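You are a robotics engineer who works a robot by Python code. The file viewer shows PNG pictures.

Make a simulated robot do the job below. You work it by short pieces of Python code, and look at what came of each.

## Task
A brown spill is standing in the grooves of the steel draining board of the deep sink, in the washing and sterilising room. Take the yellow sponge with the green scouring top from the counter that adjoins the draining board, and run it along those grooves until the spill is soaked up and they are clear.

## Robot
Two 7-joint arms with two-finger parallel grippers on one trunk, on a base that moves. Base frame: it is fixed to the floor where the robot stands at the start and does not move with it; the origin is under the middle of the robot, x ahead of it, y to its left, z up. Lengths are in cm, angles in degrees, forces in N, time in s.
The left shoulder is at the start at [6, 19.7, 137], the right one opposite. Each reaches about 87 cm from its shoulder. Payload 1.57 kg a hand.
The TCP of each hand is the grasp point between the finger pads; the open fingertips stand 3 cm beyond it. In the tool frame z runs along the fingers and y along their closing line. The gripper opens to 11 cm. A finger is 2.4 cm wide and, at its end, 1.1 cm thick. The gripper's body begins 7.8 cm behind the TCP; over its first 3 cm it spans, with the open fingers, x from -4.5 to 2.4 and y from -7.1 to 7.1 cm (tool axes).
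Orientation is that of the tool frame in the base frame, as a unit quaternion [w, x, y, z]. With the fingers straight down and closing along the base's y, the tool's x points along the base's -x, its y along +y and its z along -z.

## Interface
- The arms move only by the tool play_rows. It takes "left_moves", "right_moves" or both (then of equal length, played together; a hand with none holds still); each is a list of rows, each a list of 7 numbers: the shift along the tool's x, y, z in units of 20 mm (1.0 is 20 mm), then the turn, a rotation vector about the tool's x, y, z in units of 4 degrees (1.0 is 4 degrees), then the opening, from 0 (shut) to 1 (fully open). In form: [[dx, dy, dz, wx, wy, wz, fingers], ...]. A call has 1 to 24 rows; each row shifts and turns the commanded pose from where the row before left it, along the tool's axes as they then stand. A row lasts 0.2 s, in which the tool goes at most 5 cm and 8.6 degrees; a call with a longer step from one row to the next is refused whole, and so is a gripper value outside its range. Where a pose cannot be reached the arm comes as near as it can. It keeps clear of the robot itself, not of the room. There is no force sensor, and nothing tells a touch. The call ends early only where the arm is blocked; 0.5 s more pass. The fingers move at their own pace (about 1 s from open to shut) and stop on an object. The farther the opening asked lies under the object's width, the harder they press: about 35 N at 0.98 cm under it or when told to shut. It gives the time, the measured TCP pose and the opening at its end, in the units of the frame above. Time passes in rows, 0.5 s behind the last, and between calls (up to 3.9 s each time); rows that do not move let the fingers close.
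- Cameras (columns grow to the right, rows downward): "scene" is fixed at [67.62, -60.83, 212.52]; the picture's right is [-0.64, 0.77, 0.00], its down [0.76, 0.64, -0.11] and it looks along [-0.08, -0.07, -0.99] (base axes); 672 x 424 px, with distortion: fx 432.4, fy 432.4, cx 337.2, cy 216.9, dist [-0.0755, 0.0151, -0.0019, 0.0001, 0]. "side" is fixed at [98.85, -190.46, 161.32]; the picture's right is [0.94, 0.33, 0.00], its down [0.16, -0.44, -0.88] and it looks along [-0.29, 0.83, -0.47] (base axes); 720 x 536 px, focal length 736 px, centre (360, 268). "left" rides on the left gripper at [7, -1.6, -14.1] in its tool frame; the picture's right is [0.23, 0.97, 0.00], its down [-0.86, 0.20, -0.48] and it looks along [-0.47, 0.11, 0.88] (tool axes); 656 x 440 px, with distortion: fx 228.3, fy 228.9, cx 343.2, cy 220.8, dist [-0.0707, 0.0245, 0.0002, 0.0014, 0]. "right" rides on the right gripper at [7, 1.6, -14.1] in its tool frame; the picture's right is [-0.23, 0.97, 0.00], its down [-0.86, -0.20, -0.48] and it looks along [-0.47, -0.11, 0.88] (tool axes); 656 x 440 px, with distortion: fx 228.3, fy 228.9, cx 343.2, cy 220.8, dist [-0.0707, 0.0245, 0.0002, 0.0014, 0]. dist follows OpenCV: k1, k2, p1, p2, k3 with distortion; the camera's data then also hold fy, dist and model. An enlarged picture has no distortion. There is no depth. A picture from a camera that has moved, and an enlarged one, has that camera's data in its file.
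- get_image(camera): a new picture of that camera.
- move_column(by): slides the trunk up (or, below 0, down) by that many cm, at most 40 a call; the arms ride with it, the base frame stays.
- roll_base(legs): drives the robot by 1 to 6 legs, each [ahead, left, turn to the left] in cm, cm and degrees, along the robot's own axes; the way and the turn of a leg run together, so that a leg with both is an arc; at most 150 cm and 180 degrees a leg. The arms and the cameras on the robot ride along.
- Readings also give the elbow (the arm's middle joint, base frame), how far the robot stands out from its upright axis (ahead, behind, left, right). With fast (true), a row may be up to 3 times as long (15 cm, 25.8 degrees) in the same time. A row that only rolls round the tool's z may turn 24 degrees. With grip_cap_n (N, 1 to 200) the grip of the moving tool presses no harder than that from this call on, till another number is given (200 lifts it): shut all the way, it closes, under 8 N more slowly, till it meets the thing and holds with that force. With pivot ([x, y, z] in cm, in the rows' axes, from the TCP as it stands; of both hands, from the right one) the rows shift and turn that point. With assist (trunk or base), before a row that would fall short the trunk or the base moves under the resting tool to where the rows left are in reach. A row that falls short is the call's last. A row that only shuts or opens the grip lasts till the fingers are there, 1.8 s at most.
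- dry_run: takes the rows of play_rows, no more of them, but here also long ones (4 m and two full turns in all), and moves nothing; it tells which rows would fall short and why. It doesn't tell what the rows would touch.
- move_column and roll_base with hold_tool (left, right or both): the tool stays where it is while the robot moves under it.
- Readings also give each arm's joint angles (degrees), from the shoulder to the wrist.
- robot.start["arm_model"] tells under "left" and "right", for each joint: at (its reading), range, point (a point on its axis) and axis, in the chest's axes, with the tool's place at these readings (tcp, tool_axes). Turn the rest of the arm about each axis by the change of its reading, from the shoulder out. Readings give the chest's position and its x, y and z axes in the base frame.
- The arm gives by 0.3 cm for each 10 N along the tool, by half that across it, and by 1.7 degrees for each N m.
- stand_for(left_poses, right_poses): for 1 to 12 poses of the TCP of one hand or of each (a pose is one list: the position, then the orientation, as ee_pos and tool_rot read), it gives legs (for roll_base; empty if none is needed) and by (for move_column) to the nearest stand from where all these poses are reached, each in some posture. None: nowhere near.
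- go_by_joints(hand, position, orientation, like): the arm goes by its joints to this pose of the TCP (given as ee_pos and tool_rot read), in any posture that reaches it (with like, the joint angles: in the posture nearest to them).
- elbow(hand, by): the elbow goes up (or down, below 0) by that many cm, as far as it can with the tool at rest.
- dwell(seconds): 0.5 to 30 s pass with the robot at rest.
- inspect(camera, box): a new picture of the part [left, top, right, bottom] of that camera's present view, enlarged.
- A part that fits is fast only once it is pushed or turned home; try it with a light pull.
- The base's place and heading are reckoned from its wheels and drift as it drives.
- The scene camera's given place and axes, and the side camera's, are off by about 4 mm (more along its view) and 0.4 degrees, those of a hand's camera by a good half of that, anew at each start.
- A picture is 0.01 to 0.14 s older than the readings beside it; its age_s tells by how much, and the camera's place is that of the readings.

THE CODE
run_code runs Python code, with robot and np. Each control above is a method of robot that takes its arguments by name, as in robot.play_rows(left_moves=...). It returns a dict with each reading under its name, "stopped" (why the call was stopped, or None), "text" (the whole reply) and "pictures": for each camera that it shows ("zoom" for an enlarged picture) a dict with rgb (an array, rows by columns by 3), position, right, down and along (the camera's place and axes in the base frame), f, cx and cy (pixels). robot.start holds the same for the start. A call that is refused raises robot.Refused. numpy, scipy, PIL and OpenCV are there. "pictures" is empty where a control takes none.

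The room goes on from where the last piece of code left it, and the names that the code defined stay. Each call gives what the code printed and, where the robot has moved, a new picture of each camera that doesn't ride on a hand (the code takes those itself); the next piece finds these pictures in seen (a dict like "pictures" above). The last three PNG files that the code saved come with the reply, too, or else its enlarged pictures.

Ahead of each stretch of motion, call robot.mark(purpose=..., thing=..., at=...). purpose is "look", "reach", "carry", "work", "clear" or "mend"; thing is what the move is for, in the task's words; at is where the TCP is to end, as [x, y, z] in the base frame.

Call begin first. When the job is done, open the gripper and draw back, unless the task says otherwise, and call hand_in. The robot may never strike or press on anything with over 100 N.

Request:
begin()

```text
The code runs in /workdir/runs/start0.
time: 0.0
left_ee_pos: [44.58, -6.85, 117.6]
left_tool_rot: [0.0, 0.0, 1.0, 0.0]
left_finger_gap: 10.99
left_joint angles: [-30.7, 35.9, 5.2, 96.0, -4.1, 48.2, 37.6]
left_elbow: [24.02, 8.94, 160.16]
right_ee_pos: [33.87, -39.35, 116.13]
right_tool_rot: [0.0, 0.0, 1.0, 0.001]
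right_finger_gap: 11.01
right_joint angles: [33.8, 20.5, -1.6, 127.0, 1.1, 32.4, -36.2]
right_elbow: [17.7, -27.75, 164.94]
trunk travel left (down, up): [-86.5, 12.5]
robot x, y, heading: [-0.1, -0.27, -0.3]
stands out: [50.1, 29.0, 28.7, 46.6]
chest position: [0.29, -0.23, 136.94]
chest axes: [[1.0, 0.0, -0.0019], [0.0, 1.0, 0.0017], [0.0019, -0.0017, 1.0]]
at 0 s; pictures: scene, side
```

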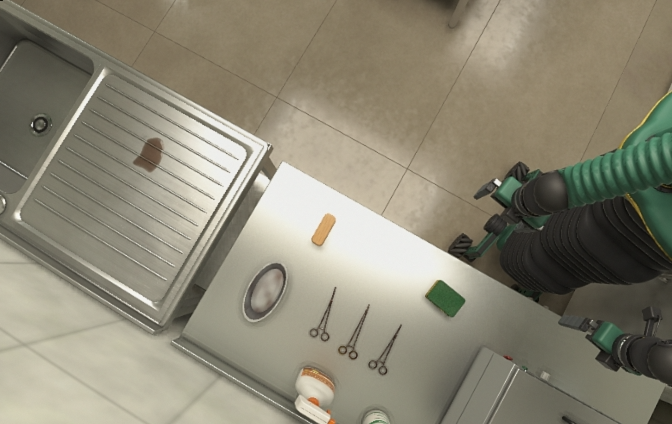

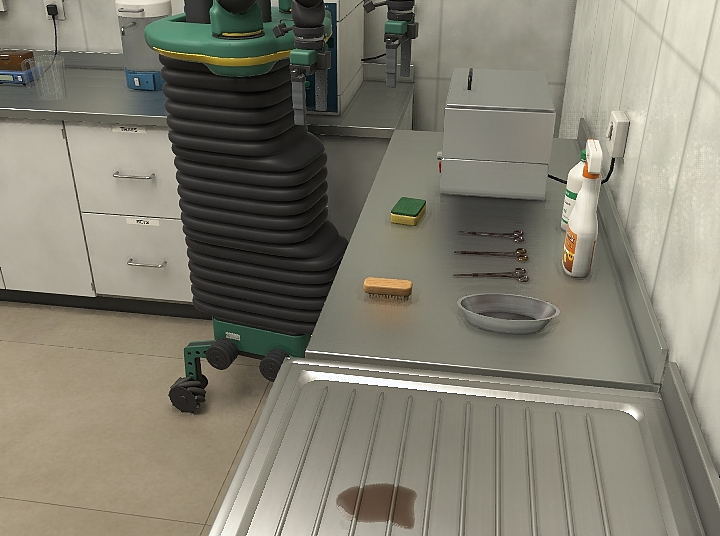

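```python
import json
print({k:v for k,v in robot.start.items() if k not in('pictures','text')})
for k,p in robot.start['pictures'].items(): print(k,{a:b for a,b in p.items() if a!='rgb'})
from PIL import Image
def save(p,name): Image.fromarray(np.asarray(p['rgb']).astype(np.uint8)).save(name)
Z={}
def zoom(cam,box,name):
    r=robot.inspect(camera=cam,box=box); p=r['pictures']['zoom']; Z[name]=p; save(p,name+'.png'); print(name,p['rgb'].shape,{a:b for a,b in p.items() if a!='rgb'}); return p
zoom('scene',[400,260,490,335],'sp_scene')
zoom('side',[365,180,455,245],'sp_side')
zoom('scene',[0,40,290,340],'board_scene')
```

```text
{'stopped': None, 'time': 0.0, 'left_ee_pos': [44.58, -6.85, 117.6], 'left_tool_rot': [0.0, 0.0, 1.0, 0.0], 'left_finger_gap': 10.99, 'left_joint angles': [-30.7, 35.9, 5.2, 96.0, -4.1, 48.2, 37.6], 'left_elbow': [24.02, 8.94, 160.16], 'right_ee_pos': [33.87, -39.35, 116.13], 'right_tool_rot': [0.0, 0.0, 1.0, 0.001], 'right_finger_gap': 11.01, 'right_joint angles': [33.8, 20.5, -1.6, 127.0, 1.1, 32.4, -36.2], 'right_elbow': [17.7, -27.75, 164.94], 'trunk travel left (down, up)': [-86.5, 12.5], 'robot x, y, heading': [-0.1, -0.27, -0.3], 'stands out': [50.1, 29.0, 28.7, 46.6], 'chest position': [0.29, -0.23, 136.94], 'chest axes': [[1.0, 0.0, -0.0019], [0.0, 1.0, 0.0017], [0.0019, -0.0017, 1.0]], 'arm_model': {'left': {'at': [-30.66, 35.91, 5.21, 95.96, -4.09, 48.24, 37.6], 'range': [[-129.0, 129.0], [-18.0, 155.0], [-147.0, 147.0], [2.0, 147.0], [-164.0, 164.0], [-115.0, 115.0], [-172.0, 172.0]], 'point': [[5.75, 19.94, -9.93], [5.73, 19.95, 0.07], [10.42, 17.18, 7.64], [23.66, 8.97, 23.21], [31.54, 3.21, 19.3], [44.02, -6.4, 5.35], [44.04, -6.42, -1.65]], 'axis': [[-0.0019, 0.0017, 1.0], [0.5099, 0.8602, -0.0005], [-0.5029, 0.2977, -0.8115], [0.5712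, 0.8191, -0.0536], [-0.593, 0.4569, 0.663], [0.6102, 0.7923, -0.0002], [-0.0031, 0.0027, 1.0]], 'slides': [False, False, False, False, False, False, False], 'tcp': [44.09, -6.47, -18.95], 'tool_axes': [[-1.0, 0.0001, -0.0031], [0.0001, 1.0, -0.0027], [0.0031, -0.0027, -1.0]]}, 'right': {'at': [33.84, 20.52, -1.58, 127.0, 1.08, 32.42, -36.23], 'range': [[-129.0, 129.0], [-18.0, 155.0], [-147.0, 147.0], [2.0, 147.0], [-164.0, 164.0], [-115.0, 115.0], [-172.0, 172.0]], 'point': [[5.75, -19.5, -9.86], [5.73, -19.49, 0.14], [8.43, -21.29, 8.88], [17.43, -27.43, 28.02], [24.19, -32.3, 21.6], [33.34, -39.0, 3.88], [33.36, -39.02, -3.12]], 'axis': [[0.0019, -0.0017, -1.0], [0.5569, 0.8306, -0.0003], [0.2894, -0.1937, 0.9374], [0.5781, 0.8159, -0.0099], [0.4351, -0.3186, -0.8421], [0.5911, 0.8066, 0.0003], [0.0032, -0.002, -1.0]], 'slides': [False, False, False, False, False, False, False], 'tcp': [33.42, -39.05, -20.42], 'tool_axes': [[-1.0, 0.0, -0.0032], [0.0, 1.0, -0.002], [0.0032, -0.002, -1.0]]}}}
scene {'position': array([ 67.62, -60.83, 212.52]), 'right': array([-0.6426,  0.7662,  0.    ]), 'down': array([ 0.7616,  0.6387, -0.1102]), 'along': array([-0.0844, -0.0708, -0.9939]), 'f': 432.4, 'cx': 337.2, 'cy': 216.9, 'fy': 432.4, 'dist': array([-0.0755,  0.0151, -0.0019,  0.0001,  0.    ]), 'model': 'radial', 'age_s': 0.098}
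right {'position': array([ 27.02, -37.96, 130.22]), 'right': array([2.275e-01, 9.737e-01, 4.000e-04]), 'down': array([ 0.8558, -0.2002,  0.4771]), 'along': array([ 0.4647, -0.1082, -0.8789]), 'f': 228.3, 'cx': 343.2, 'cy': 220.8, 'fy': 228.9, 'dist': array([-0.0707,  0.0245,  0.0002,  0.0014,  0.    ]), 'model': 'radial', 'age_s': 0.114}
left {'position': array([ 37.58,  -8.62, 131.94]), 'right': array([-0.2277,  0.9738,  0.0014]), 'down': array([0.8555, 0.1994, 0.4779]), 'along': array([ 0.4651,  0.11  , -0.8784]), 'f': 228.3, 'cx': 343.2, 'cy': 220.8, 'fy': 228.9, 'dist': array([-0.0707,  0.0245,  0.0002,  0.0014,  0.    ]), 'model': 'radial', 'age_s': 0.098}
side {'position': array([  98.85, -190.46,  161.32]), 'right': array([0.9432, 0.3323, 0.    ]), 'down': array([ 0.156 , -0.4427, -0.883 ]), 'along': array([-0.2934,  0.8328, -0.4694]), 'f': 736.3, 'cx': 360.0, 'cy': 268.0, 'age_s': 0.094}
sp_scene (422, 672, 3) {'position': array([ 67.62, -60.83, 212.52]), 'right': array([-0.6426,  0.7662,  0.    ]), 'down': array([ 0.7616,  0.6387, -0.1102]), 'along': array([-0.0844, -0.0708, -0.9939]), 'f': 2373.6, 'cx': -263.1, 'cy': -237.2, 'age_s': 0.098}
sp_side (536, 720, 3) {'position': array([  98.85, -190.46,  161.32]), 'right': array([0.9432, 0.3323, 0.    ]), 'down': array([ 0.156 , -0.4427, -0.883 ]), 'along': array([-0.2934,  0.8328, -0.4694]), 'f': 5890.6, 'cx': -40.0, 'cy': 712.0, 'age_s': 0.094}
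board_scene (422, 672, 3) {'position': array([ 67.62, -60.83, 212.52]), 'right': array([-0.6426,  0.7662,  0.    ]), 'down': array([ 0.7616,  0.6387, -0.1102]), 'along': array([-0.0844, -0.0708, -0.9939]), 'f': 577.6, 'cx': 486.6, 'cy': 248.2, 'age_s': 0.098}
at 0 s; pictures: sp_scene.png, sp_side.png, board_scene.png
```

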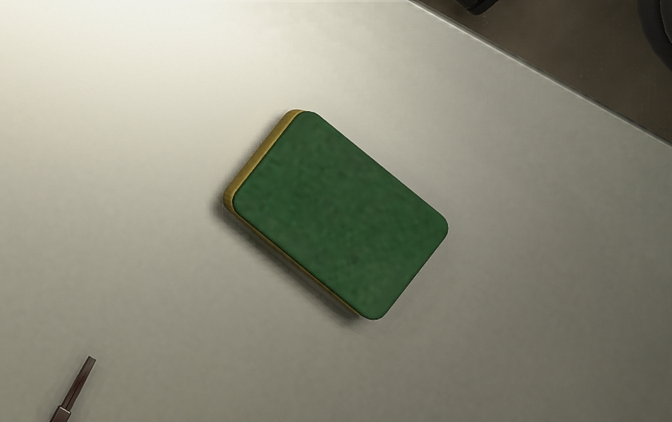

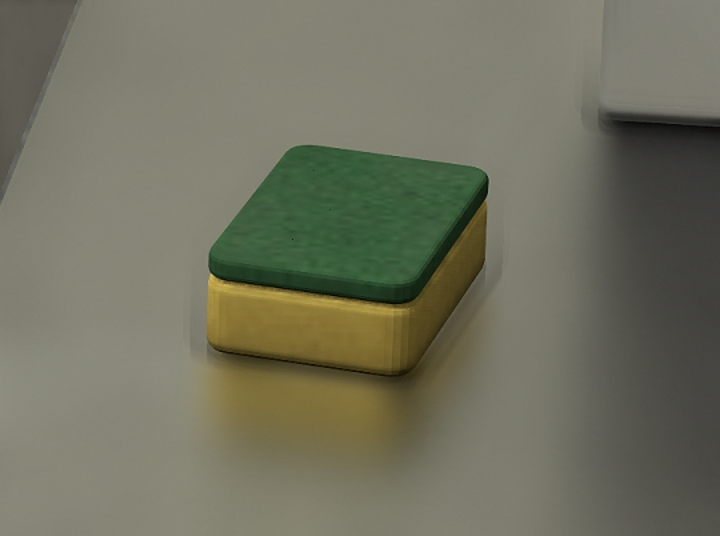

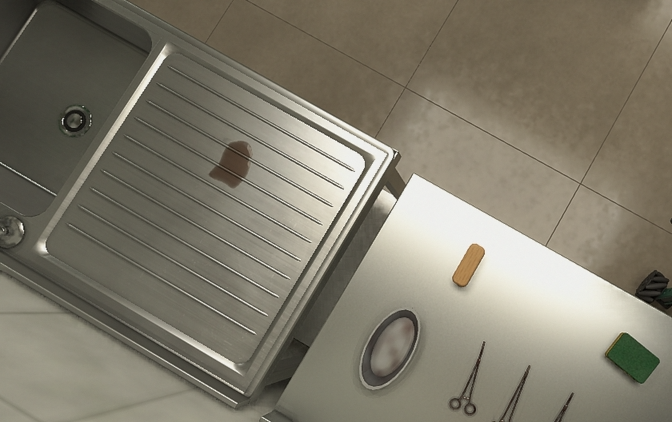

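```python
zoom('scene',[105,115,195,195],'spill_scene')
zoom('side',[315,450,435,536],'spill_side')
zoom('side',[200,340,720,536],'board_side')
```

```text
spill_scene (422, 672, 3) {'position': array([ 67.62, -60.83, 212.52]), 'right': array([-0.6426,  0.7662,  0.    ]), 'down': array([ 0.7616,  0.6387, -0.1102]), 'along': array([-0.0844, -0.0708, -0.9939]), 'f': 2220.9, 'cx': 1315.5, 'cy': 535.0, 'age_s': 0.098}
spill_side (536, 720, 3) {'position': array([  98.85, -190.46,  161.32]), 'right': array([0.9432, 0.3323, 0.    ]), 'down': array([ 0.156 , -0.4427, -0.883 ]), 'along': array([-0.2934,  0.8328, -0.4694]), 'f': 4417.9, 'cx': 270.0, 'cy': -1072.0, 'age_s': 0.094}
board_side (536, 720, 3) {'position': array([  98.85, -190.46,  161.32]), 'right': array([0.9432, 0.3323, 0.    ]), 'down': array([ 0.156 , -0.4427, -0.883 ]), 'along': array([-0.2934,  0.8328, -0.4694]), 'f': 1019.5, 'cx': 221.5, 'cy': 164.9, 'age_s': 0.094}
at 0 s; pictures: spill_scene.png, spill_side.png, board_side.png
```

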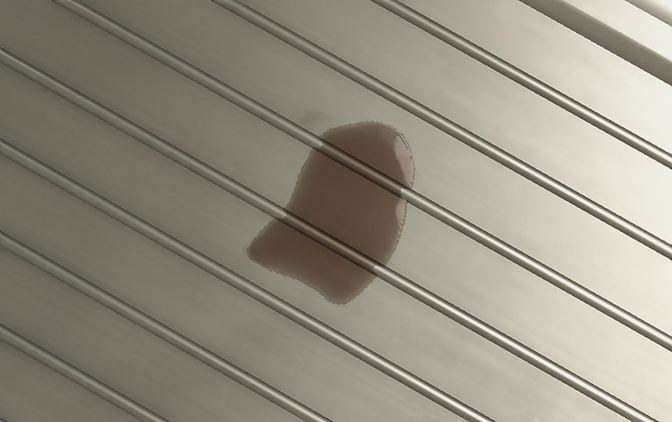

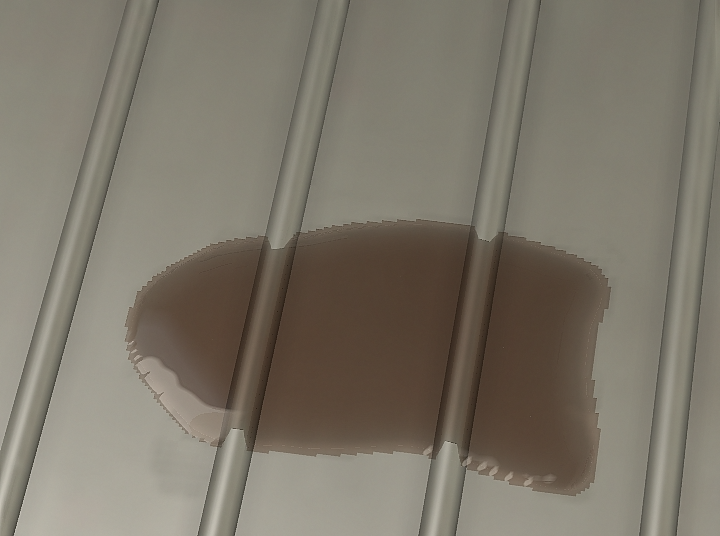

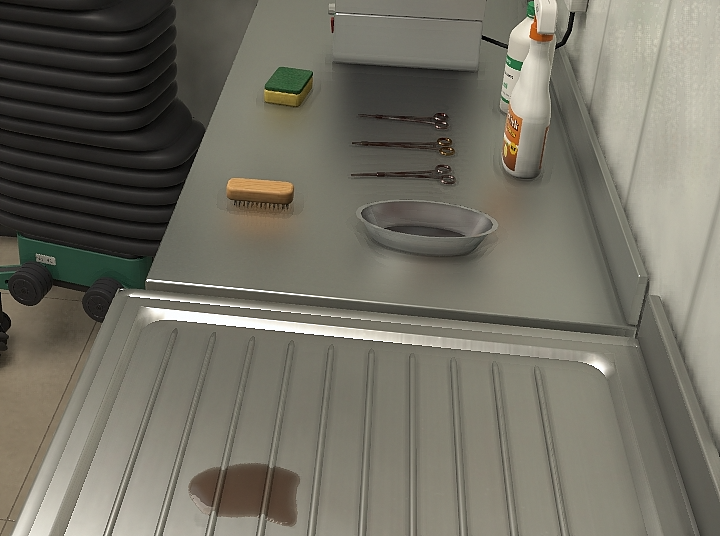

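```python
save(robot.start['pictures']['left'],'l0.png');save(robot.start['pictures']['right'],'r0.png')
```

```text
at 0 s; pictures: l0.png, r0.png
```

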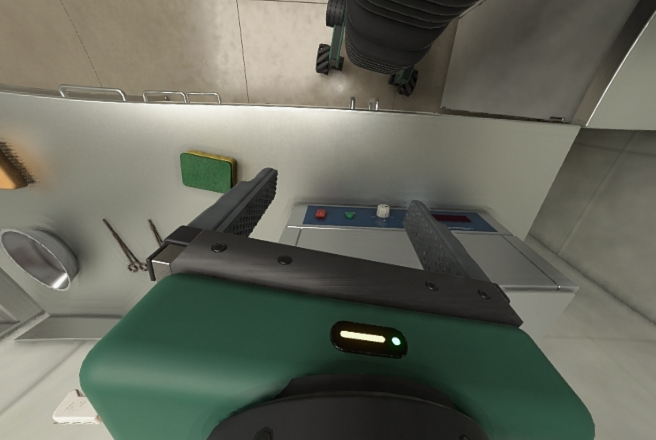

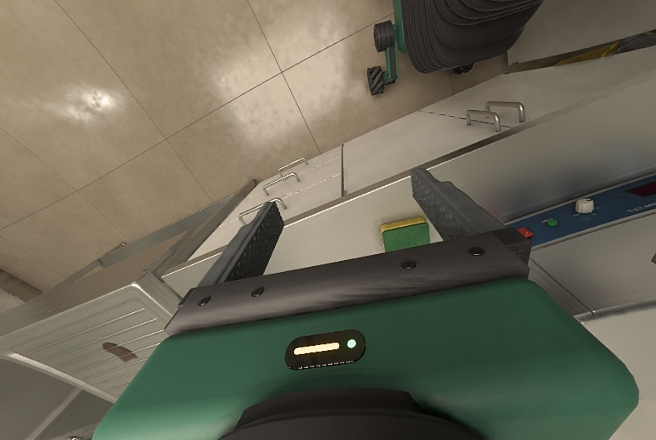

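```python
import cv2
np.set_printoptions(precision=2,suppress=True)
def ray(p,u,v):
    fx=p['f'];fy=p.get('fy',fx)
    if 'dist' in p and p['dist'] is not None:
        K=np.array([[fx,0,p['cx']],[0,fy,p['cy']],[0,0,1]])
        x,y=cv2.undistortPoints(np.array([[[u,v]]],float),K,np.array(p['dist']))[0,0]
    else: x=(u-p['cx'])/fx;y=(v-p['cy'])/fy
    d=np.array(p['right'])*x+np.array(p['down'])*y+np.array(p['along'])
    return np.array(p['position']),d/np.linalg.norm(d)
def tri(*obs):
    A=np.zeros((3,3));b=np.zeros(3);rs=[ray(*o) for o in obs]
    for o,d in rs:
        M=np.eye(3)-np.outer(d,d);A+=M;b+=M@o
    X=np.linalg.solve(A,b)
    return X,[round(float(np.linalg.norm(np.cross(X-o,d))),2) for o,d in rs]
def onz(p,u,v,z):
    o,d=ray(p,u,v);return o+d*(z-o[2])/d[2]
def proj(p,X):
    X=np.array(X,float)-p['position'];c=np.array([X@p['right'],X@p['down'],X@p['along']]);x,y=c[:2]/c[2]
    if 'dist' in p:
        k1,k2,p1,p2,k3=p['dist'];r=x*x+y*y;g=1+k1*r+k2*r*r+k3*r**3
        x,y=x*g+2*p1*x*y+p2*(r+2*x*x),y*g+p1*(r+2*y*y)+2*p2*x*y
    return np.array([p['f']*x+p['cx'],p.get('fy',p['f'])*y+p['cy']])
a,b=Z['sp_scene'],Z['sp_side']
# sponge corners (top, sharp-corner extrapolated)
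cs=[((305,106),(203,267)),((455,226),(297,142)),((376,328),(495,167)),((228,204),(409,290))]
for s,t in cs: print(tri((a,*s),(b,*t)))
a,b=Z['spill_scene'],Z['spill_side']
for s,t in [((322,141),(236,431)),((403,191),(277,246)),((285,214),(450,444)),((376,268),(485,239)),((248,252),(582,493)),((343,304),(607,277))]: print('spill',tri((a,*s),(b,*t)))
```

```text
(array([ 52.16, -36.11,  90.68]), [0.01, 0.01])
(array([ 52.14, -26.62,  91.  ]), [0.1, 0.1])
(array([ 58.57, -26.58,  91.03]), [0.01, 0.01])
(array([ 58.51, -36.08,  90.86]), [0.02, 0.02])
spill (array([  76.01, -127.26,   89.77]), [0.18, 0.18])
spill (array([  75.12, -121.85,   89.67]), [0.26, 0.26])
spill (array([  80.41, -126.02,   89.71]), [0.24, 0.24])
spill (array([  79.38, -120.03,   89.59]), [0.27, 0.27])
spill (array([  83.36, -126.21,   89.54]), [0.26, 0.26])
spill (array([  82.16, -120.1 ,   89.45]), [0.22, 0.22])
at 0 s; pictures: none, as the robot has not moved
```

```python
zoom('scene',[195,130,295,230],'c1_scene')
zoom('side',[270,340,430,440],'c1_side')
zoom('scene',[130,250,230,360],'c2_scene')
```

```text
c1_scene (422, 672, 3) {'position': array([ 67.62, -60.83, 212.52]), 'right': array([-0.64,  0.77,  0.  ]), 'down': array([ 0.76,  0.64, -0.11]), 'along': array([-0.08, -0.07, -0.99]), 'f': 1808.7, 'cx': 724.7, 'cy': 366.8, 'age_s': 0.098}
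c1_side (536, 720, 3) {'position': array([  98.85, -190.46,  161.32]), 'right': array([0.94, 0.33, 0.  ]), 'down': array([ 0.16, -0.44, -0.88]), 'along': array([-0.29,  0.83, -0.47]), 'f': 3313.5, 'cx': 405.0, 'cy': -281.0, 'age_s': 0.094}
c2_scene (422, 672, 3) {'position': array([ 67.62, -60.83, 212.52]), 'right': array([-0.64,  0.77,  0.  ]), 'down': array([ 0.76,  0.64, -0.11]), 'along': array([-0.08, -0.07, -0.99]), 'f': 1602.2, 'cx': 929.8, 'cy': -123.5, 'age_s': 0.098}
at 0 s; pictures: c1_scene.png, c1_side.png, c2_scene.png
```

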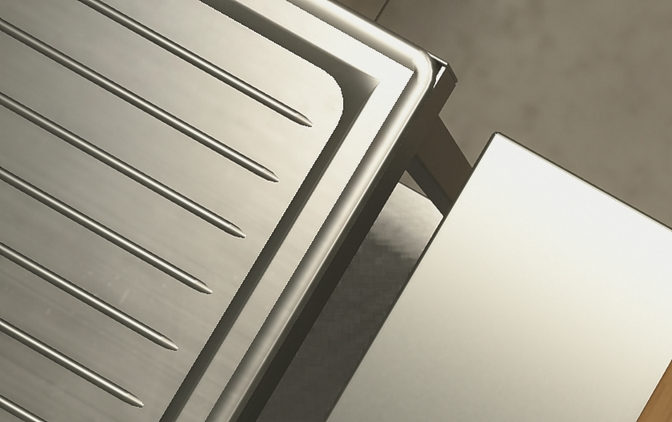

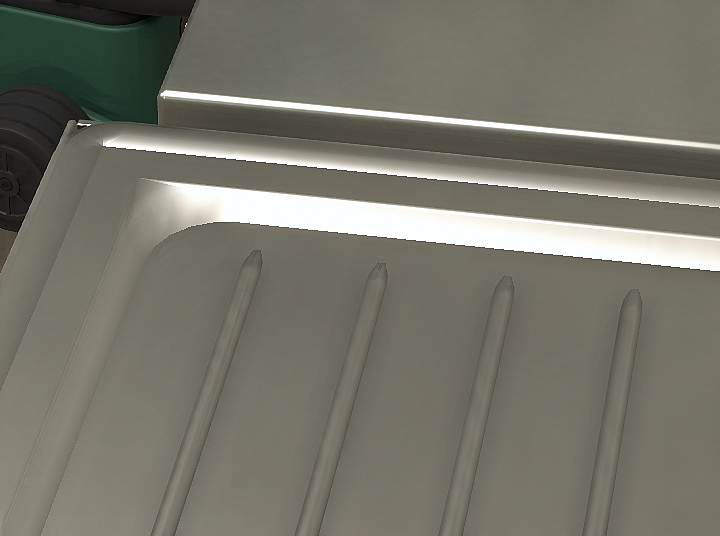

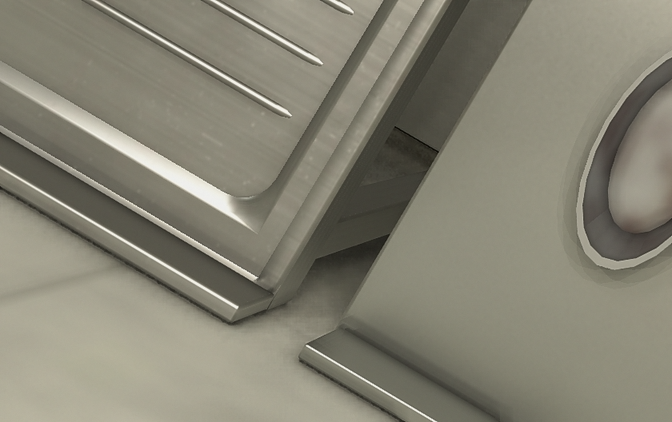

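```python
zoom('side',[500,340,700,450],'c2_side')
zoom('scene',[20,50,160,200],'c3_scene')
```

```text
c2_side (536, 720, 3) {'position': array([  98.85, -190.46,  161.32]), 'right': array([0.94, 0.33, 0.  ]), 'down': array([ 0.16, -0.44, -0.88]), 'along': array([-0.29,  0.83, -0.47]), 'f': 2650.8, 'cx': -504.0, 'cy': -189.2, 'age_s': 0.094}
c3_scene (422, 672, 3) {'position': array([ 67.62, -60.83, 212.52]), 'right': array([-0.64,  0.77,  0.  ]), 'down': array([ 0.76,  0.64, -0.11]), 'along': array([-0.08, -0.07, -0.99]), 'f': 1160.0, 'cx': 977.3, 'cy': 467.9, 'age_s': 0.098}
at 0 s; pictures: c2_side.png, c3_scene.png
```

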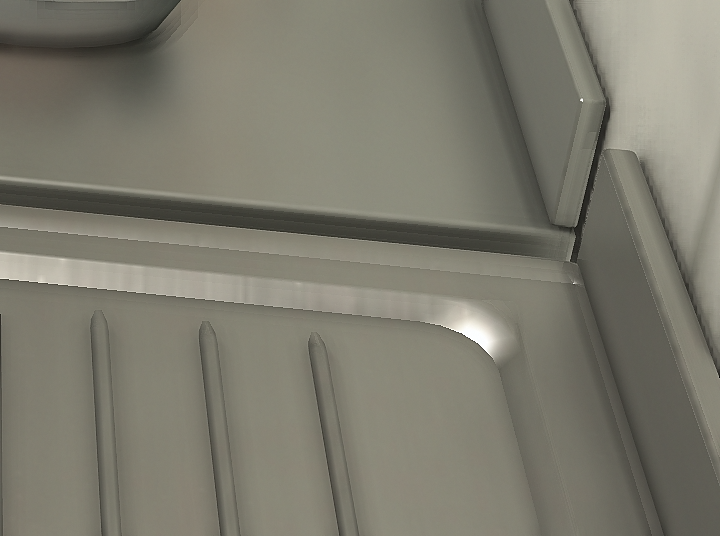

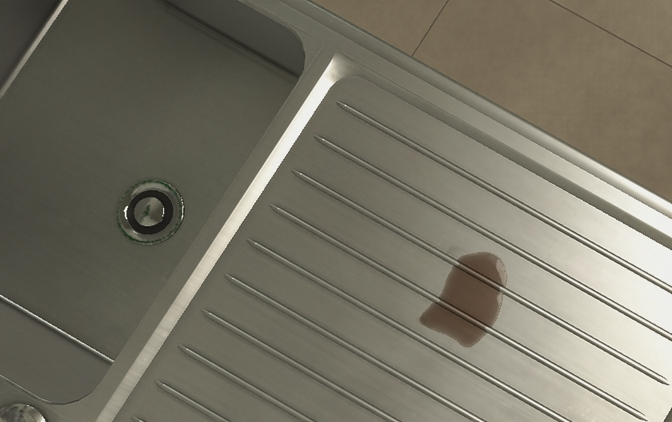

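```python
a,b=Z['c1_scene'],Z['c1_side']
for s,t in [((312,126),(257,250)),((278,181),(382,263)),((245,237),(507,276)),((212,293),(635,290))]: print('rib end',tri((a,*s),(b,*t)))
print('counter corner',tri((a,497,133),(b,161,93)))
print('inner corner',tri((a,379,80),(b,138,179)))
a,b=Z['c2_scene'],Z['c2_side']
for s,t in [((291,116),(316,332)),((323,65),(207,321)),((354,14),(99,310))]: print('rib end',tri((a,*s),(b,*t)))
c=Z['c3_scene']
for s in [(338,102),(315,136),(293,171),(271,205),(249,240),(227,275)]: print('far end',onz(c,*s,89.3),onz(c,*s,89.6))
# sponge bottom
b=Z['sp_side']
for uv,xy in [((207,350),(52.16,-36.1)),((405,377),(58.5,-36.1))]:
    for z in (87.5,88,88.5): print(z,onz(b,*uv,z))
for z in (87,88,89,90,91): print(z,proj(b,[58.3,-35.9,z]),proj(b,[55,-36.1,z]))
```

```text
rib end (array([  62.5 , -102.48,   89.39]), [0.21, 0.21])
rib end (array([  66.93, -101.7 ,   89.39]), [0.2, 0.2])
rib end (array([  71.32, -100.85,   89.33]), [0.23, 0.23])
rib end (array([  75.73, -100.01,   89.24]), [0.2, 0.2])
counter corner (array([ 54.5 , -92.66,  87.94]), [0.16, 0.16])
inner corner (array([  57.15, -100.83,   90.07]), [0.15, 0.15])
rib end (array([102.3 , -95.13,  89.15]), [0.19, 0.19])
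rib end (array([ 97.88, -95.88,  89.12]), [0.21, 0.21])
rib end (array([ 93.45, -96.69,  89.13]), [0.23, 0.23])
far end [  71.41 -150.06   89.3 ] [  71.4  -149.84   89.6 ]
far end [  75.89 -149.31   89.3 ] [  75.87 -149.09   89.6 ]
far end [  80.35 -148.4    89.3 ] [  80.32 -148.18   89.6 ]
far end [  84.69 -147.57   89.3 ] [  84.65 -147.36   89.6 ]
far end [  89.09 -146.67   89.3 ] [  89.04 -146.46   89.6 ]
far end [  93.46 -145.78   89.3 ] [  93.4  -145.58   89.6 ]
87.5 [ 52.01 -35.06  87.5 ]
88 [ 52.32 -36.11  88.  ]
88.5 [ 52.64 -37.16  88.5 ]
87.5 [ 58.17 -34.95  87.5 ]
88 [ 58.44 -36.    88.  ]
88.5 [ 58.72 -37.05  88.5 ]
87 [400.15 405.73] [291.93 392.88]
88 [401.33 375.19] [292.82 362.44]
89 [402.52 344.48] [293.71 331.85]
90 [403.71 313.62] [294.6  301.09]
91 [404.91 282.58] [295.5  270.16]
at 0 s; pictures: none, as the robot has not moved
```

```python
from scipy.spatial.transform import Rotation as Rot, Slerp
S=robot.start['pictures']
th=np.radians(10.6); U=np.array([np.sin(th),-np.cos(th),0]); V=np.array([np.cos(th),np.sin(th),0])
print('box top front corner',tri((S['scene'],483,347),(S['side'],444,108)))
print('counter edge v',np.array([54.5,-92.66,0])@V, onz(S['scene'],520,293,88)@V)
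print('board edge v',onz(S['scene'],270,146,91)@V,onz(S['scene'],60,28,91)@V)
for n,uv in [('FRwheel',(323,72)),('FLwheel',(405,93))]:
    X=onz(S['left'],*uv,5);print(n,X,X@V)
print('chair leg',onz(S['scene'],452,26,0))
def q2R(q): return Rot.from_quat([q[1],q[2],q[3],q[0]])
def R2q(R): x,y,z,w=R.as_quat(); return [w,x,y,z]
R0=q2R([0,0,1,0])
def down(yaw): return Rot.from_euler('z',yaw,degrees=True)*R0
def mkrows(p,R,poses):
    rows=[]
    for P,Q,g in poses:
        d=R.inv().apply(np.array(P)-p)/2; w=np.degrees((R.inv()*Q).as_rotvec())/4
        rows.append([*map(float,d),*map(float,w),float(g)]); p=np.array(P,float);R=Q
    return rows
def ease(t): return t*t*(3-2*t)
p0=np.array(robot.start['right_ee_pos']);Rs=q2R(robot.start['right_tool_rot'])
pre=np.array([55.35,-31.35,100.0]);Rg=down(90)
N=15;sl=Slerp([0,1],Rot.concatenate([Rs,Rg]))
poses=[]
for i in range(1,N+1):
    t=i/N;s=0.5*t+0.5*ease(t)
    P=p0+(pre-p0)*s;P[2]=p0[2]+(pre[2]-p0[2])*s**1.6
    poses.append((P,sl(s),1.0))
rows=mkrows(p0,Rs,poses)
r=robot.dry_run(right_moves=rows+[[0,0,2,0,0,0,1]]*2);print(r['text'])
zoom('scene',[430,200,600,424],'base_scene')
```

```text
box top front corner (array([ 60.81, -23.43, 113.37]), [0.08, 0.08])
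counter edge v 36.525044380876054 36.661582941202056
board edge v 35.118552083625204 34.49910332060993
FRwheel [ 28.46 -20.55   5.  ] 24.19687704252141
FLwheel [27.95 20.64  5.  ] 31.266104705733596
chair leg [-67.4  -94.69   0.  ]
every row is in reach
base_scene (422, 672, 3) {'position': array([ 67.62, -60.83, 212.52]), 'right': array([-0.64,  0.77,  0.  ]), 'down': array([ 0.76,  0.64, -0.11]), 'along': array([-0.08, -0.07, -0.99]), 'f': 779.2, 'cx': 15.3, 'cy': 30.5, 'age_s': 0.098}
at 0 s; pictures: scene, side, base_scene.png
```

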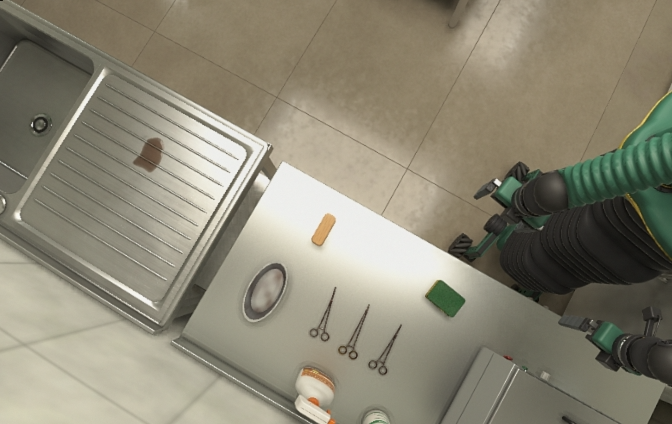

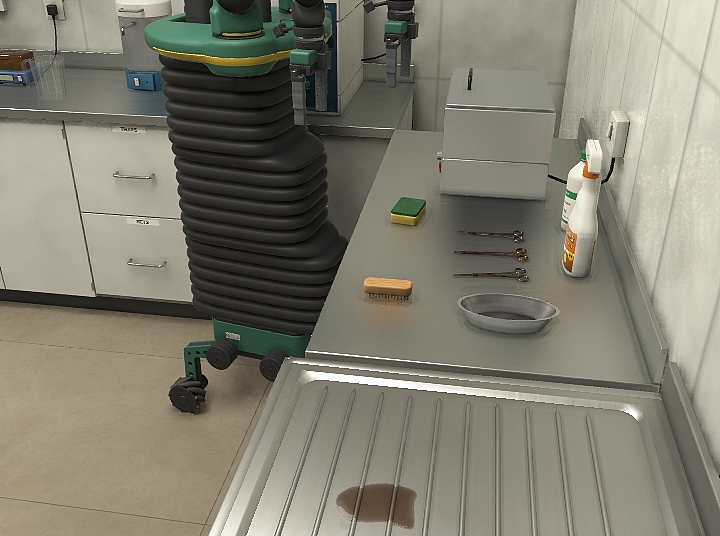

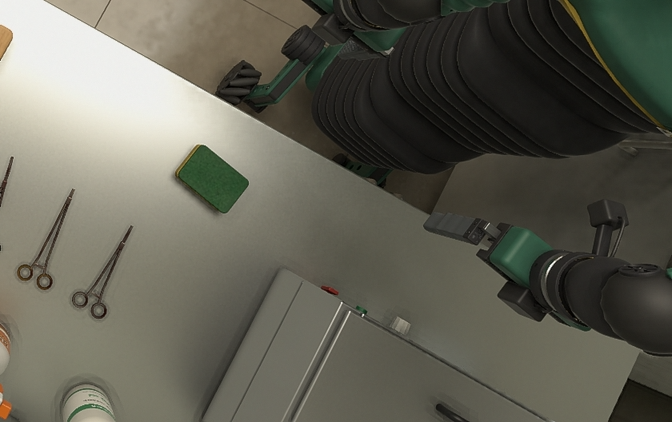

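```python
zoom('side',[270,0,450,134],'hands_side')
zoom('side',[400,55,600,215],'box_side')
zoom('scene',[440,320,560,424],'box_scene')
```

```text
hands_side (536, 720, 3) {'position': array([  98.85, -190.46,  161.32]), 'right': array([0.94, 0.33, 0.  ]), 'down': array([ 0.16, -0.44, -0.88]), 'along': array([-0.29,  0.83, -0.47]), 'f': 2945.3, 'cx': 360.0, 'cy': 1072.0, 'age_s': 0.094}
box_side (536, 720, 3) {'position': array([  98.85, -190.46,  161.32]), 'right': array([0.94, 0.33, 0.  ]), 'down': array([ 0.16, -0.44, -0.88]), 'along': array([-0.29,  0.83, -0.47]), 'f': 2466.7, 'cx': -109.0, 'cy': 713.5, 'age_s': 0.094}
box_scene (422, 672, 3) {'position': array([ 67.62, -60.83, 212.52]), 'right': array([-0.64,  0.77,  0.  ]), 'down': array([ 0.76,  0.64, -0.11]), 'along': array([-0.08, -0.07, -0.99]), 'f': 1638.4, 'cx': -299.4, 'cy': -394.9, 'age_s': 0.098}
at 0 s; pictures: hands_side.png, box_side.png, box_scene.png
```

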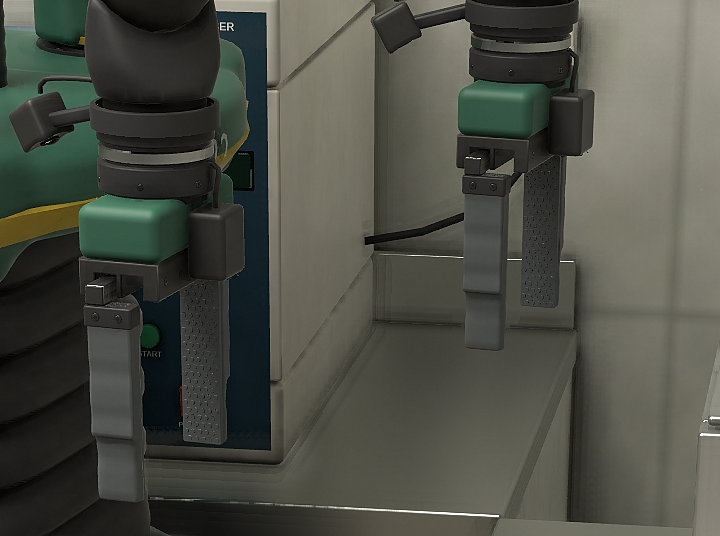

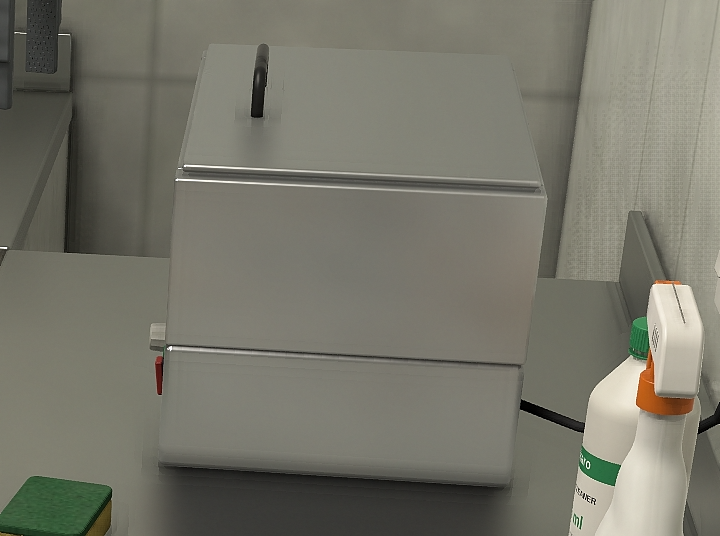

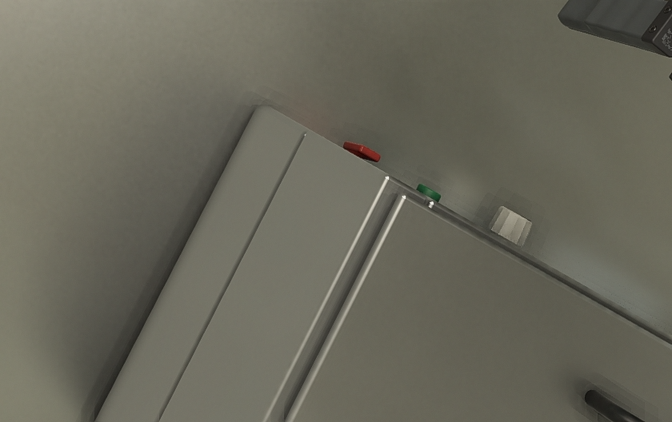

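```python
a,b=Z['box_scene'],Z['box_side']
print(tri((a,387,178),(b,177,180)),tri((a,305,135),(b,169,348)),tri((a,262,104),(b,160,463)))
```

```text
(array([ 59.06, -14.03, 110.52]), [0.06, 0.06]) (array([ 59.23, -14.09,  97.51]), [0.0, 0.0]) (array([ 58.91, -14.  ,  88.  ]), [0.1, 0.1])
at 0 s; pictures: none, as the robot has not moved
```

```python
cmd={'p':p0.copy(),'R':Rs}
def play(poses,**kw):
    rows=mkrows(cmd['p'],cmd['R'],poses)
    r=robot.play_rows(right_moves=rows,**kw)
    cmd['p']=np.array(poses[-1][0],float);cmd['R']=poses[-1][1]
    e=np.array(r['right_ee_pos'])-cmd['p']; er=np.degrees((q2R(r['right_tool_rot'])*cmd['R'].inv()).as_rotvec())
    print('t',r['time'],'stopped',r['stopped'],'pos',r['right_ee_pos'],'err',e,'rot err',er,'gap',r['right_finger_gap'],'j',r['right_joint angles'])
    return r
def img(cam,name):
    r=robot.get_image(camera=cam);p=r['pictures'][cam];Z[name]=p;save(p,name+'.png');return p
poses=[(P,Q,1-0.13*min(1,(i+1)/10)) for i,(P,Q,g) in enumerate(poses)]
robot.mark(purpose='reach',thing='yellow sponge with the green scouring top',at=[55.35,-31.35,92.1])
r=play(poses);print(r['text'])
p=img('right','pre')
print({a:b for a,b in p.items() if a!='rgb'})
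for X in [(52.15,-36.1,91),(52.15,-26.6,91),(58.55,-26.6,91),(58.55,-36.1,91)]: print(proj(p,X))
```

```text
t 3.6 stopped None pos [55.31, -31.49, 99.92] err [-0.04 -0.14 -0.08] rot err [-0.16  0.   -0.08] gap 9.59 j [23.8, 65.1, 16.2, 80.7, -24.9, 37.6, -86.6]
time: 3.6
left_ee_pos: [44.61, -6.87, 117.62]
left_tool_rot: [-0.001, 0.0, 1.0, 0.001]
left_finger_gap: 10.99
left_joint angles: [-30.8, 35.8, 5.2, 96.0, -4.1, 48.3, 37.7]
left_elbow: [23.96, 8.7, 160.11]
right_ee_pos: [55.31, -31.49, 99.92]
right_tool_rot: [-0.001, -0.707, 0.708, -0.001]
right_finger_gap: 9.59
right_joint angles: [23.8, 65.1, 16.2, 80.7, -24.9, 37.6, -86.6]
right_elbow: [33.27, -30.86, 146.99]
right joints allow a turn about the tool's z of: [310.0, -100.0]
trunk travel left (down, up): [-86.5, 12.5]
robot x, y, heading: [-0.1, -0.27, -0.3]
stands out: [61.7, 28.9, 28.7, 41.0]
chest position: [0.33, -0.2, 136.91]
chest axes: [[1.0, 0.0, -0.0027], [0.0, 1.0, 0.0016], [0.0027, -0.0016, 1.0]]
{'position': array([ 53.9 , -38.53, 113.98]), 'right': array([-0.97,  0.23,  0.  ]), 'down': array([0.2 , 0.86, 0.47]), 'along': array([ 0.11,  0.46, -0.88]), 'f': 228.3, 'cx': 343.2, 'cy': 220.8, 'fy': 228.9, 'dist': array([-0.07,  0.02,  0.  ,  0.  ,  0.  ]), 'model': 'radial', 'age_s': 0.109}
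[367.34 122.73]
[382.9  211.41]
[327.74 222.96]
[302.29 139.16]
at 4 s; pictures: scene, side, pre.png
```

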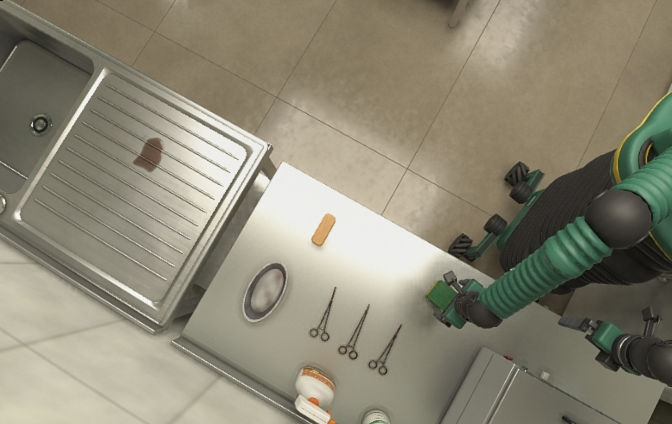

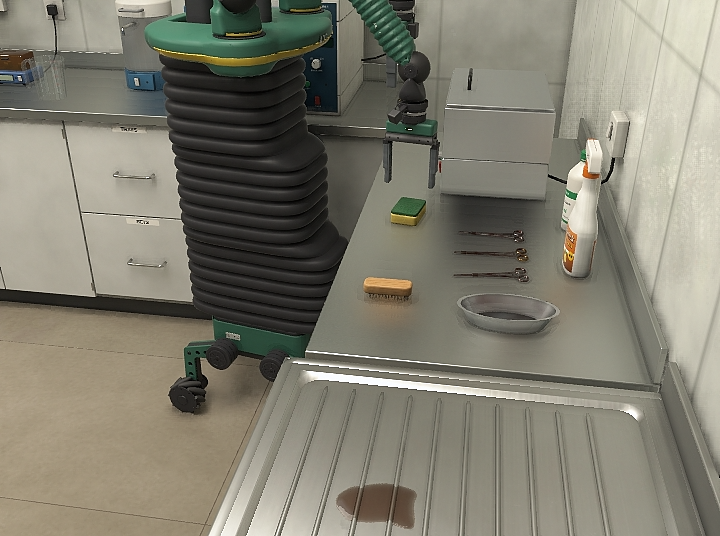

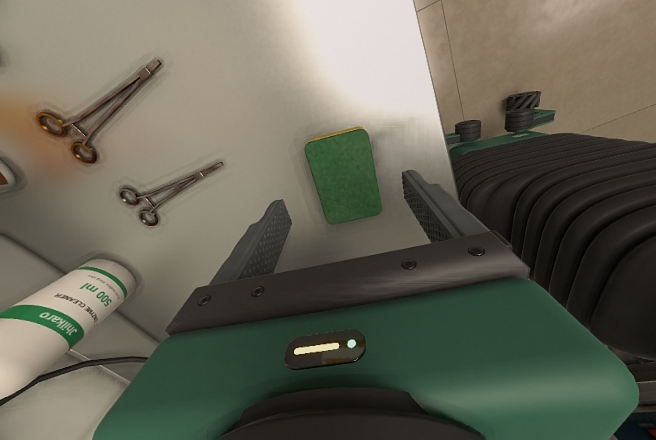

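```python
h=zoom('right',[280,110,410,235],'pre_z')
s=zoom('side',[365,130,475,235],'pre_side')
print([proj(s,[55.31+dx,-31.49+dy,96.92]) for dx,dy in [(-4.8,-1.2),(-5.9,-1.2),(4.8,-1.2),(5.9,-1.2),(5.9,1.2)]])
print([proj(h,X) for X in [(52.15,-36.1,91),(52.15,-26.6,91),(58.55,-26.6,91),(58.55,-36.1,91)]])
```

```text
pre_z (444, 656, 3) {'position': array([ 53.9 , -38.53, 113.98]), 'right': array([-0.97,  0.23,  0.  ]), 'down': array([0.2 , 0.86, 0.47]), 'along': array([ 0.11,  0.46, -0.88]), 'f': 796.7, 'cx': 322.0, 'cy': 394.1, 'age_s': 0.109}
pre_side (536, 720, 3) {'position': array([  98.85, -190.46,  161.32]), 'right': array([0.94, 0.33, 0.  ]), 'down': array([ 0.16, -0.44, -0.88]), 'along': array([-0.29,  0.83, -0.47]), 'f': 3758.8, 'cx': 53.7, 'cy': 704.5, 'age_s': 0.122}
[array([199.79, 265.75]), array([177.38, 262.9 ]), array([398.92, 291.15]), array([422.15, 294.11]), array([435.09, 275.95])]
[array([407.13,  48.21]), array([460.76, 361.35]), array([268.01, 401.62]), array([177.38, 106.6 ])]
at 4 s; pictures: pre_z.png, pre_side.png
```

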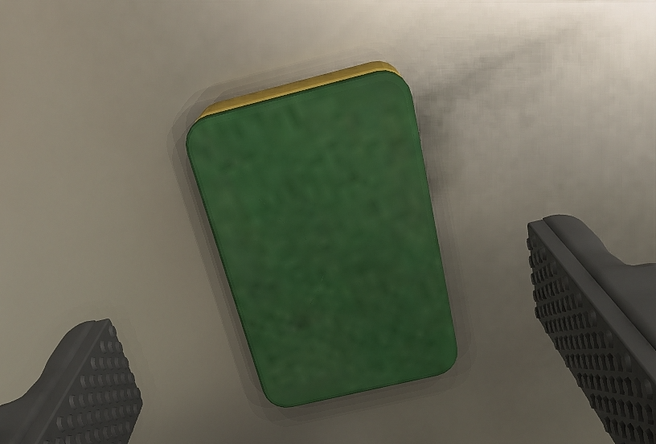

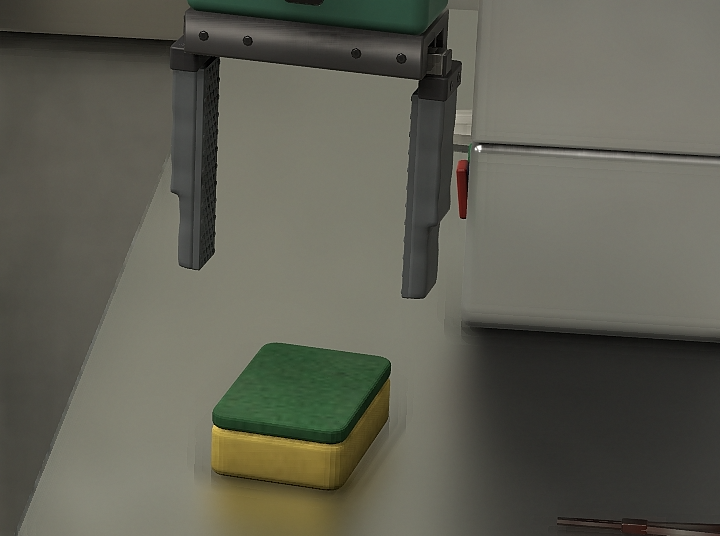

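```python
hc=[(408,66),(459,371),(272,411),(182,124)]
for (s_,t_),u in zip(cs,hc): print(onz(h,*u,91.0),tri((h,*u),(Z['sp_side'],*t_)))
```

```text
[ 52.21 -35.66  91.  ] (array([ 52.08, -35.62,  90.47]), [0.09, 0.09])
[ 52.26 -26.27  91.  ] (array([ 52.19, -26.21,  90.84]), [0.06, 0.06])
[ 58.51 -26.23  91.  ] (array([ 58.51, -26.18,  90.88]), [0.03, 0.03])
[ 58.57 -35.63  91.  ] (array([ 58.5 , -35.64,  90.71]), [0.13, 0.13])
at 4 s; pictures: none, as the robot has not moved
```

```python
G=np.array([55.38,-31.0,92.15])
def line(P,n,Q=None,g=0.0,p=None,R=None,lin=0.4):
    p=cmd['p'] if p is None else np.array(p,float);R=cmd['R'] if R is None else R;Q=R if Q is None else Q
    sl=Slerp([0,1],Rot.concatenate([R,Q]));out=[]
    for i in range(1,n+1):
        t=i/n;s=min(1,lin*t+(1-lin)*ease(t));out.append((p+(np.array(P)-p)*s,sl(s),g))
    return out
poses=line(G,6,g=0.87)+[(G,Rg,0.87),(G,Rg,0.0)]
r=play(poses,grip_cap_n=15)
s=zoom('side',[365,150,475,245],'grip_side');p=img('right','grip')
```

```text
t 9.3 stopped None pos [55.29, -31.23, 92.23] err [-0.09 -0.23  0.08] rot err [-0.16  0.16 -0.08] gap 3.85 j [21.9, 77.2, 14.5, 71.7, -26.0, 34.3, -86.5]
grip_side (536, 720, 3) {'position': array([  98.85, -190.46,  161.32]), 'right': array([0.94, 0.33, 0.  ]), 'down': array([ 0.16, -0.44, -0.88]), 'along': array([-0.29,  0.83, -0.47]), 'f': 4154.4, 'cx': 21.5, 'cy': 665.8, 'age_s': 0.098}
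at 9 s; pictures: scene, side, grip_side.png, grip.png
```

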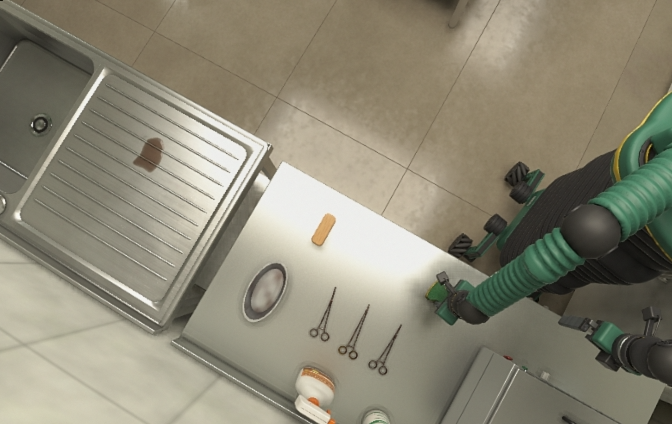

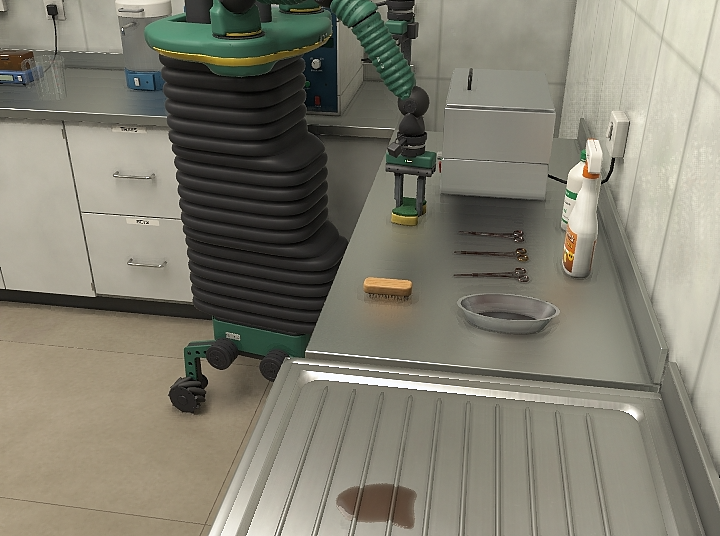

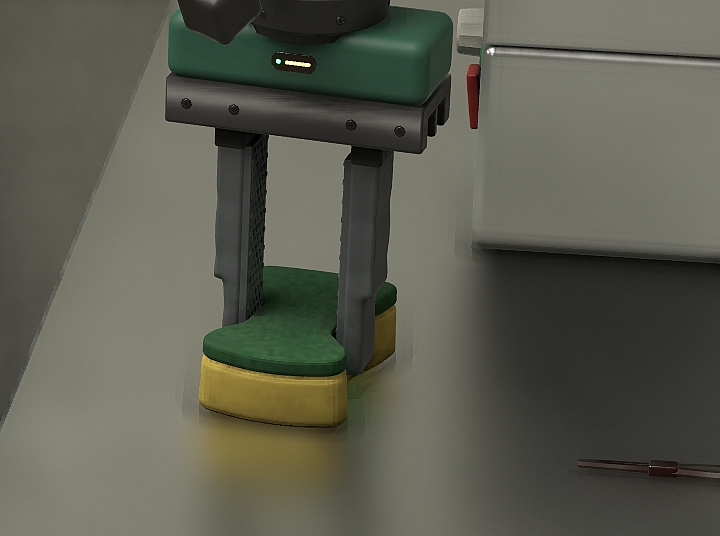

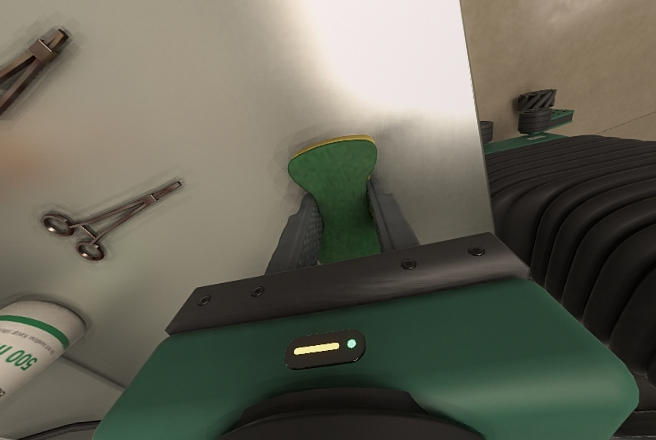

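```python
a=Z['spill_scene']
for uv in [(248,252),(343,304),(415,170),(372,121),(403,191),(285,214),(322,141),(376,268),(404,137),(395,250)]:
    X=onz(a,*uv,89.6);print(uv,'u %.1f v %.1f'%(X@U,X@V))
for X in [(62.5,-102.48),(66.93,-101.7),(71.32,-100.85),(75.73,-100.01)]: print('rib v',np.array([*X,0])@V,'u',np.array([*X,0])@U)
for n,uv in [('FR',(461,246)),('RR',(517,175)),('FRfront',(452,256))]: print(n,onz(S['scene'],*uv,5))
for ub,vb in [(104,0),(101,0),(107,0)]:
    W=[(55.3,-31,104)]
    for v,(u0,u1) in [(49.2,(127.5,145)),(53.7,(145,127.5)),(58.2,(127.5,145))]:
        W+=[(v-vb,-(u0-ub),93.3),(v-vb,-(u1-ub),93.3)]
    rows=mkrows(cmd['p'],cmd['R'],[(np.array(w),Rg,0) for w in W])
    print(ub,vb,robot.dry_run(right_moves=rows)['text'])
print(robot.stand_for(right_poses=[[*(V*v+U*u+[0,0,93.3]),*R2q(down(100.6))] for v in (49.2,58.2) for u in (127.5,145)])['text'])
```

```text
(248, 252) u 139.3 v 59.0
(343, 304) u 133.1 v 58.9
(415, 170) u 133.6 v 50.3
(372, 121) u 137.3 v 49.1
(403, 191) u 133.6 v 51.7
(285, 214) u 138.7 v 56.1
(322, 141) u 139.1 v 51.5
(376, 268) u 132.6 v 56.2
(404, 137) u 135.2 v 49.0
(395, 250) u 132.2 v 54.8
rib v 42.58212491105559 u 112.22817399414134
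rib v 47.080010561266036 u 112.27638890501903
rib v 51.55145539205337 u 112.24844028743175
rib v 56.0407194163176 u 112.23400005034823
FR [ 22.47 -20.75   5.  ]
RR [-23.07 -20.82   5.  ]
FRfront [ 29.04 -21.12   5.  ]
104 0 every row is in reach
101 0 every row is in reach
107 0 every row is in reach
legs: [[22.5, -105.0, 0.0], [0.0, 0.0, 30.0]]
by: -10.0
at 9 s; pictures: scene, side
```

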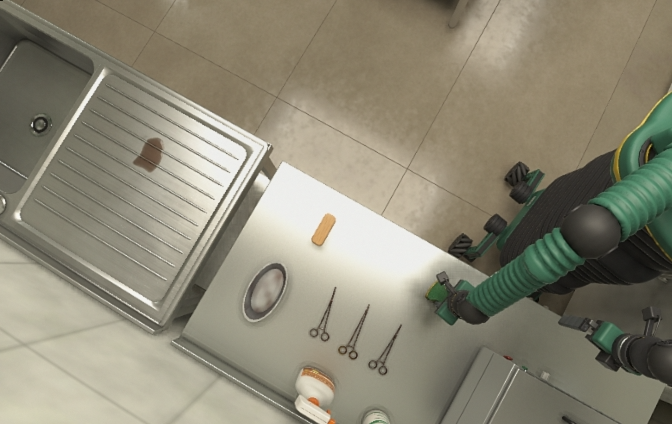

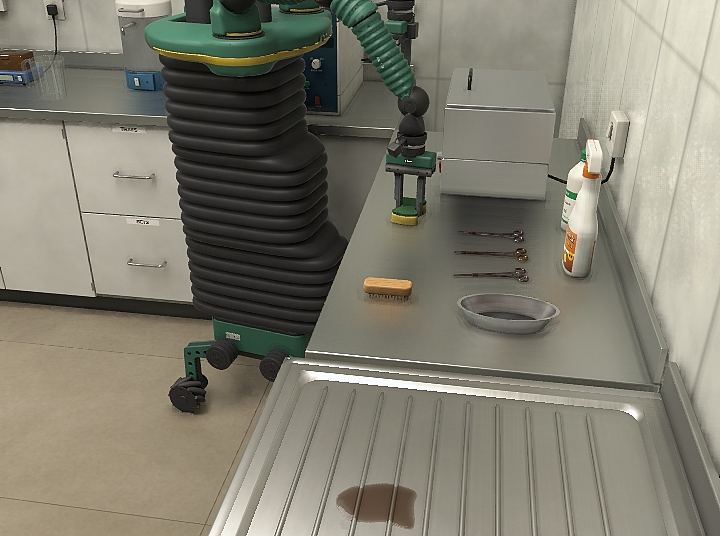

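```python
robot.mark(purpose='carry',thing='yellow sponge with the green scouring top',at=[*map(float,(V*49.3+U*127)[:2]),102.0])
r=play(line([52.5,-27.0,102.5],7,p=cmd['p'])[:0]+[(np.array([55.38-2.9*s**2,-31.0+4*s**2,92.15+10.35*s]),Rg,0.0) for s in (0.06,0.2,0.4,0.6,0.8,0.93,1.0)])
s=zoom('side',[355,120,475,240],'lift_side')
before=r
if r['right_finger_gap']>3.0:
    r=robot.roll_base(legs=[[10.6,-104.3,10.9]]);print(r['text'])
    p=img('right','over')
```

```text
t 11.9 stopped None pos [52.4, -27.15, 102.53] err [-0.08 -0.15  0.03] rot err [ 0.    0.16 -0.24] gap 4.81 j [20.6, 57.0, 15.8, 92.9, -24.4, 33.6, -80.8]
lift_side (536, 720, 3) {'position': array([  98.85, -190.46,  161.32]), 'right': array([0.94, 0.33, 0.  ]), 'down': array([ 0.16, -0.44, -0.88]), 'along': array([-0.29,  0.83, -0.47]), 'f': 3288.9, 'cx': 114.3, 'cy': 661.1, 'age_s': 0.121}
time: 17.5
left_ee_pos: [64.51, -100.05, 117.84]
left_tool_rot: [-0.001, -0.09, 0.996, 0.0]
left_finger_gap: 10.99
left_joint angles: [-30.6, 35.7, 5.2, 96.2, -4.1, 48.2, 37.6]
left_elbow: [41.45, -88.78, 160.05]
right_ee_pos: [75.84, -118.72, 102.59]
right_tool_rot: [0.001, 0.767, -0.642, 0.002]
right_finger_gap: 3.01
right_joint angles: [20.2, 56.6, 15.5, 93.5, -24.6, 33.0, -80.3]
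right_elbow: [56.41, -123.51, 151.14]
trunk travel left (down, up): [-86.5, 12.5]
robot x, y, heading: [19.54, -101.32, 10.2]
stands out: [58.0, 29.4, 29.4, 36.5]
chest position: [19.77, -101.55, 136.98]
chest axes: [[0.9838, 0.1793, -0.0023], [-0.1793, 0.9838, 0.0006], [0.0024, -0.0002, 1.0]]
at 17 s; pictures: scene, side, lift_side.png, over.png
```

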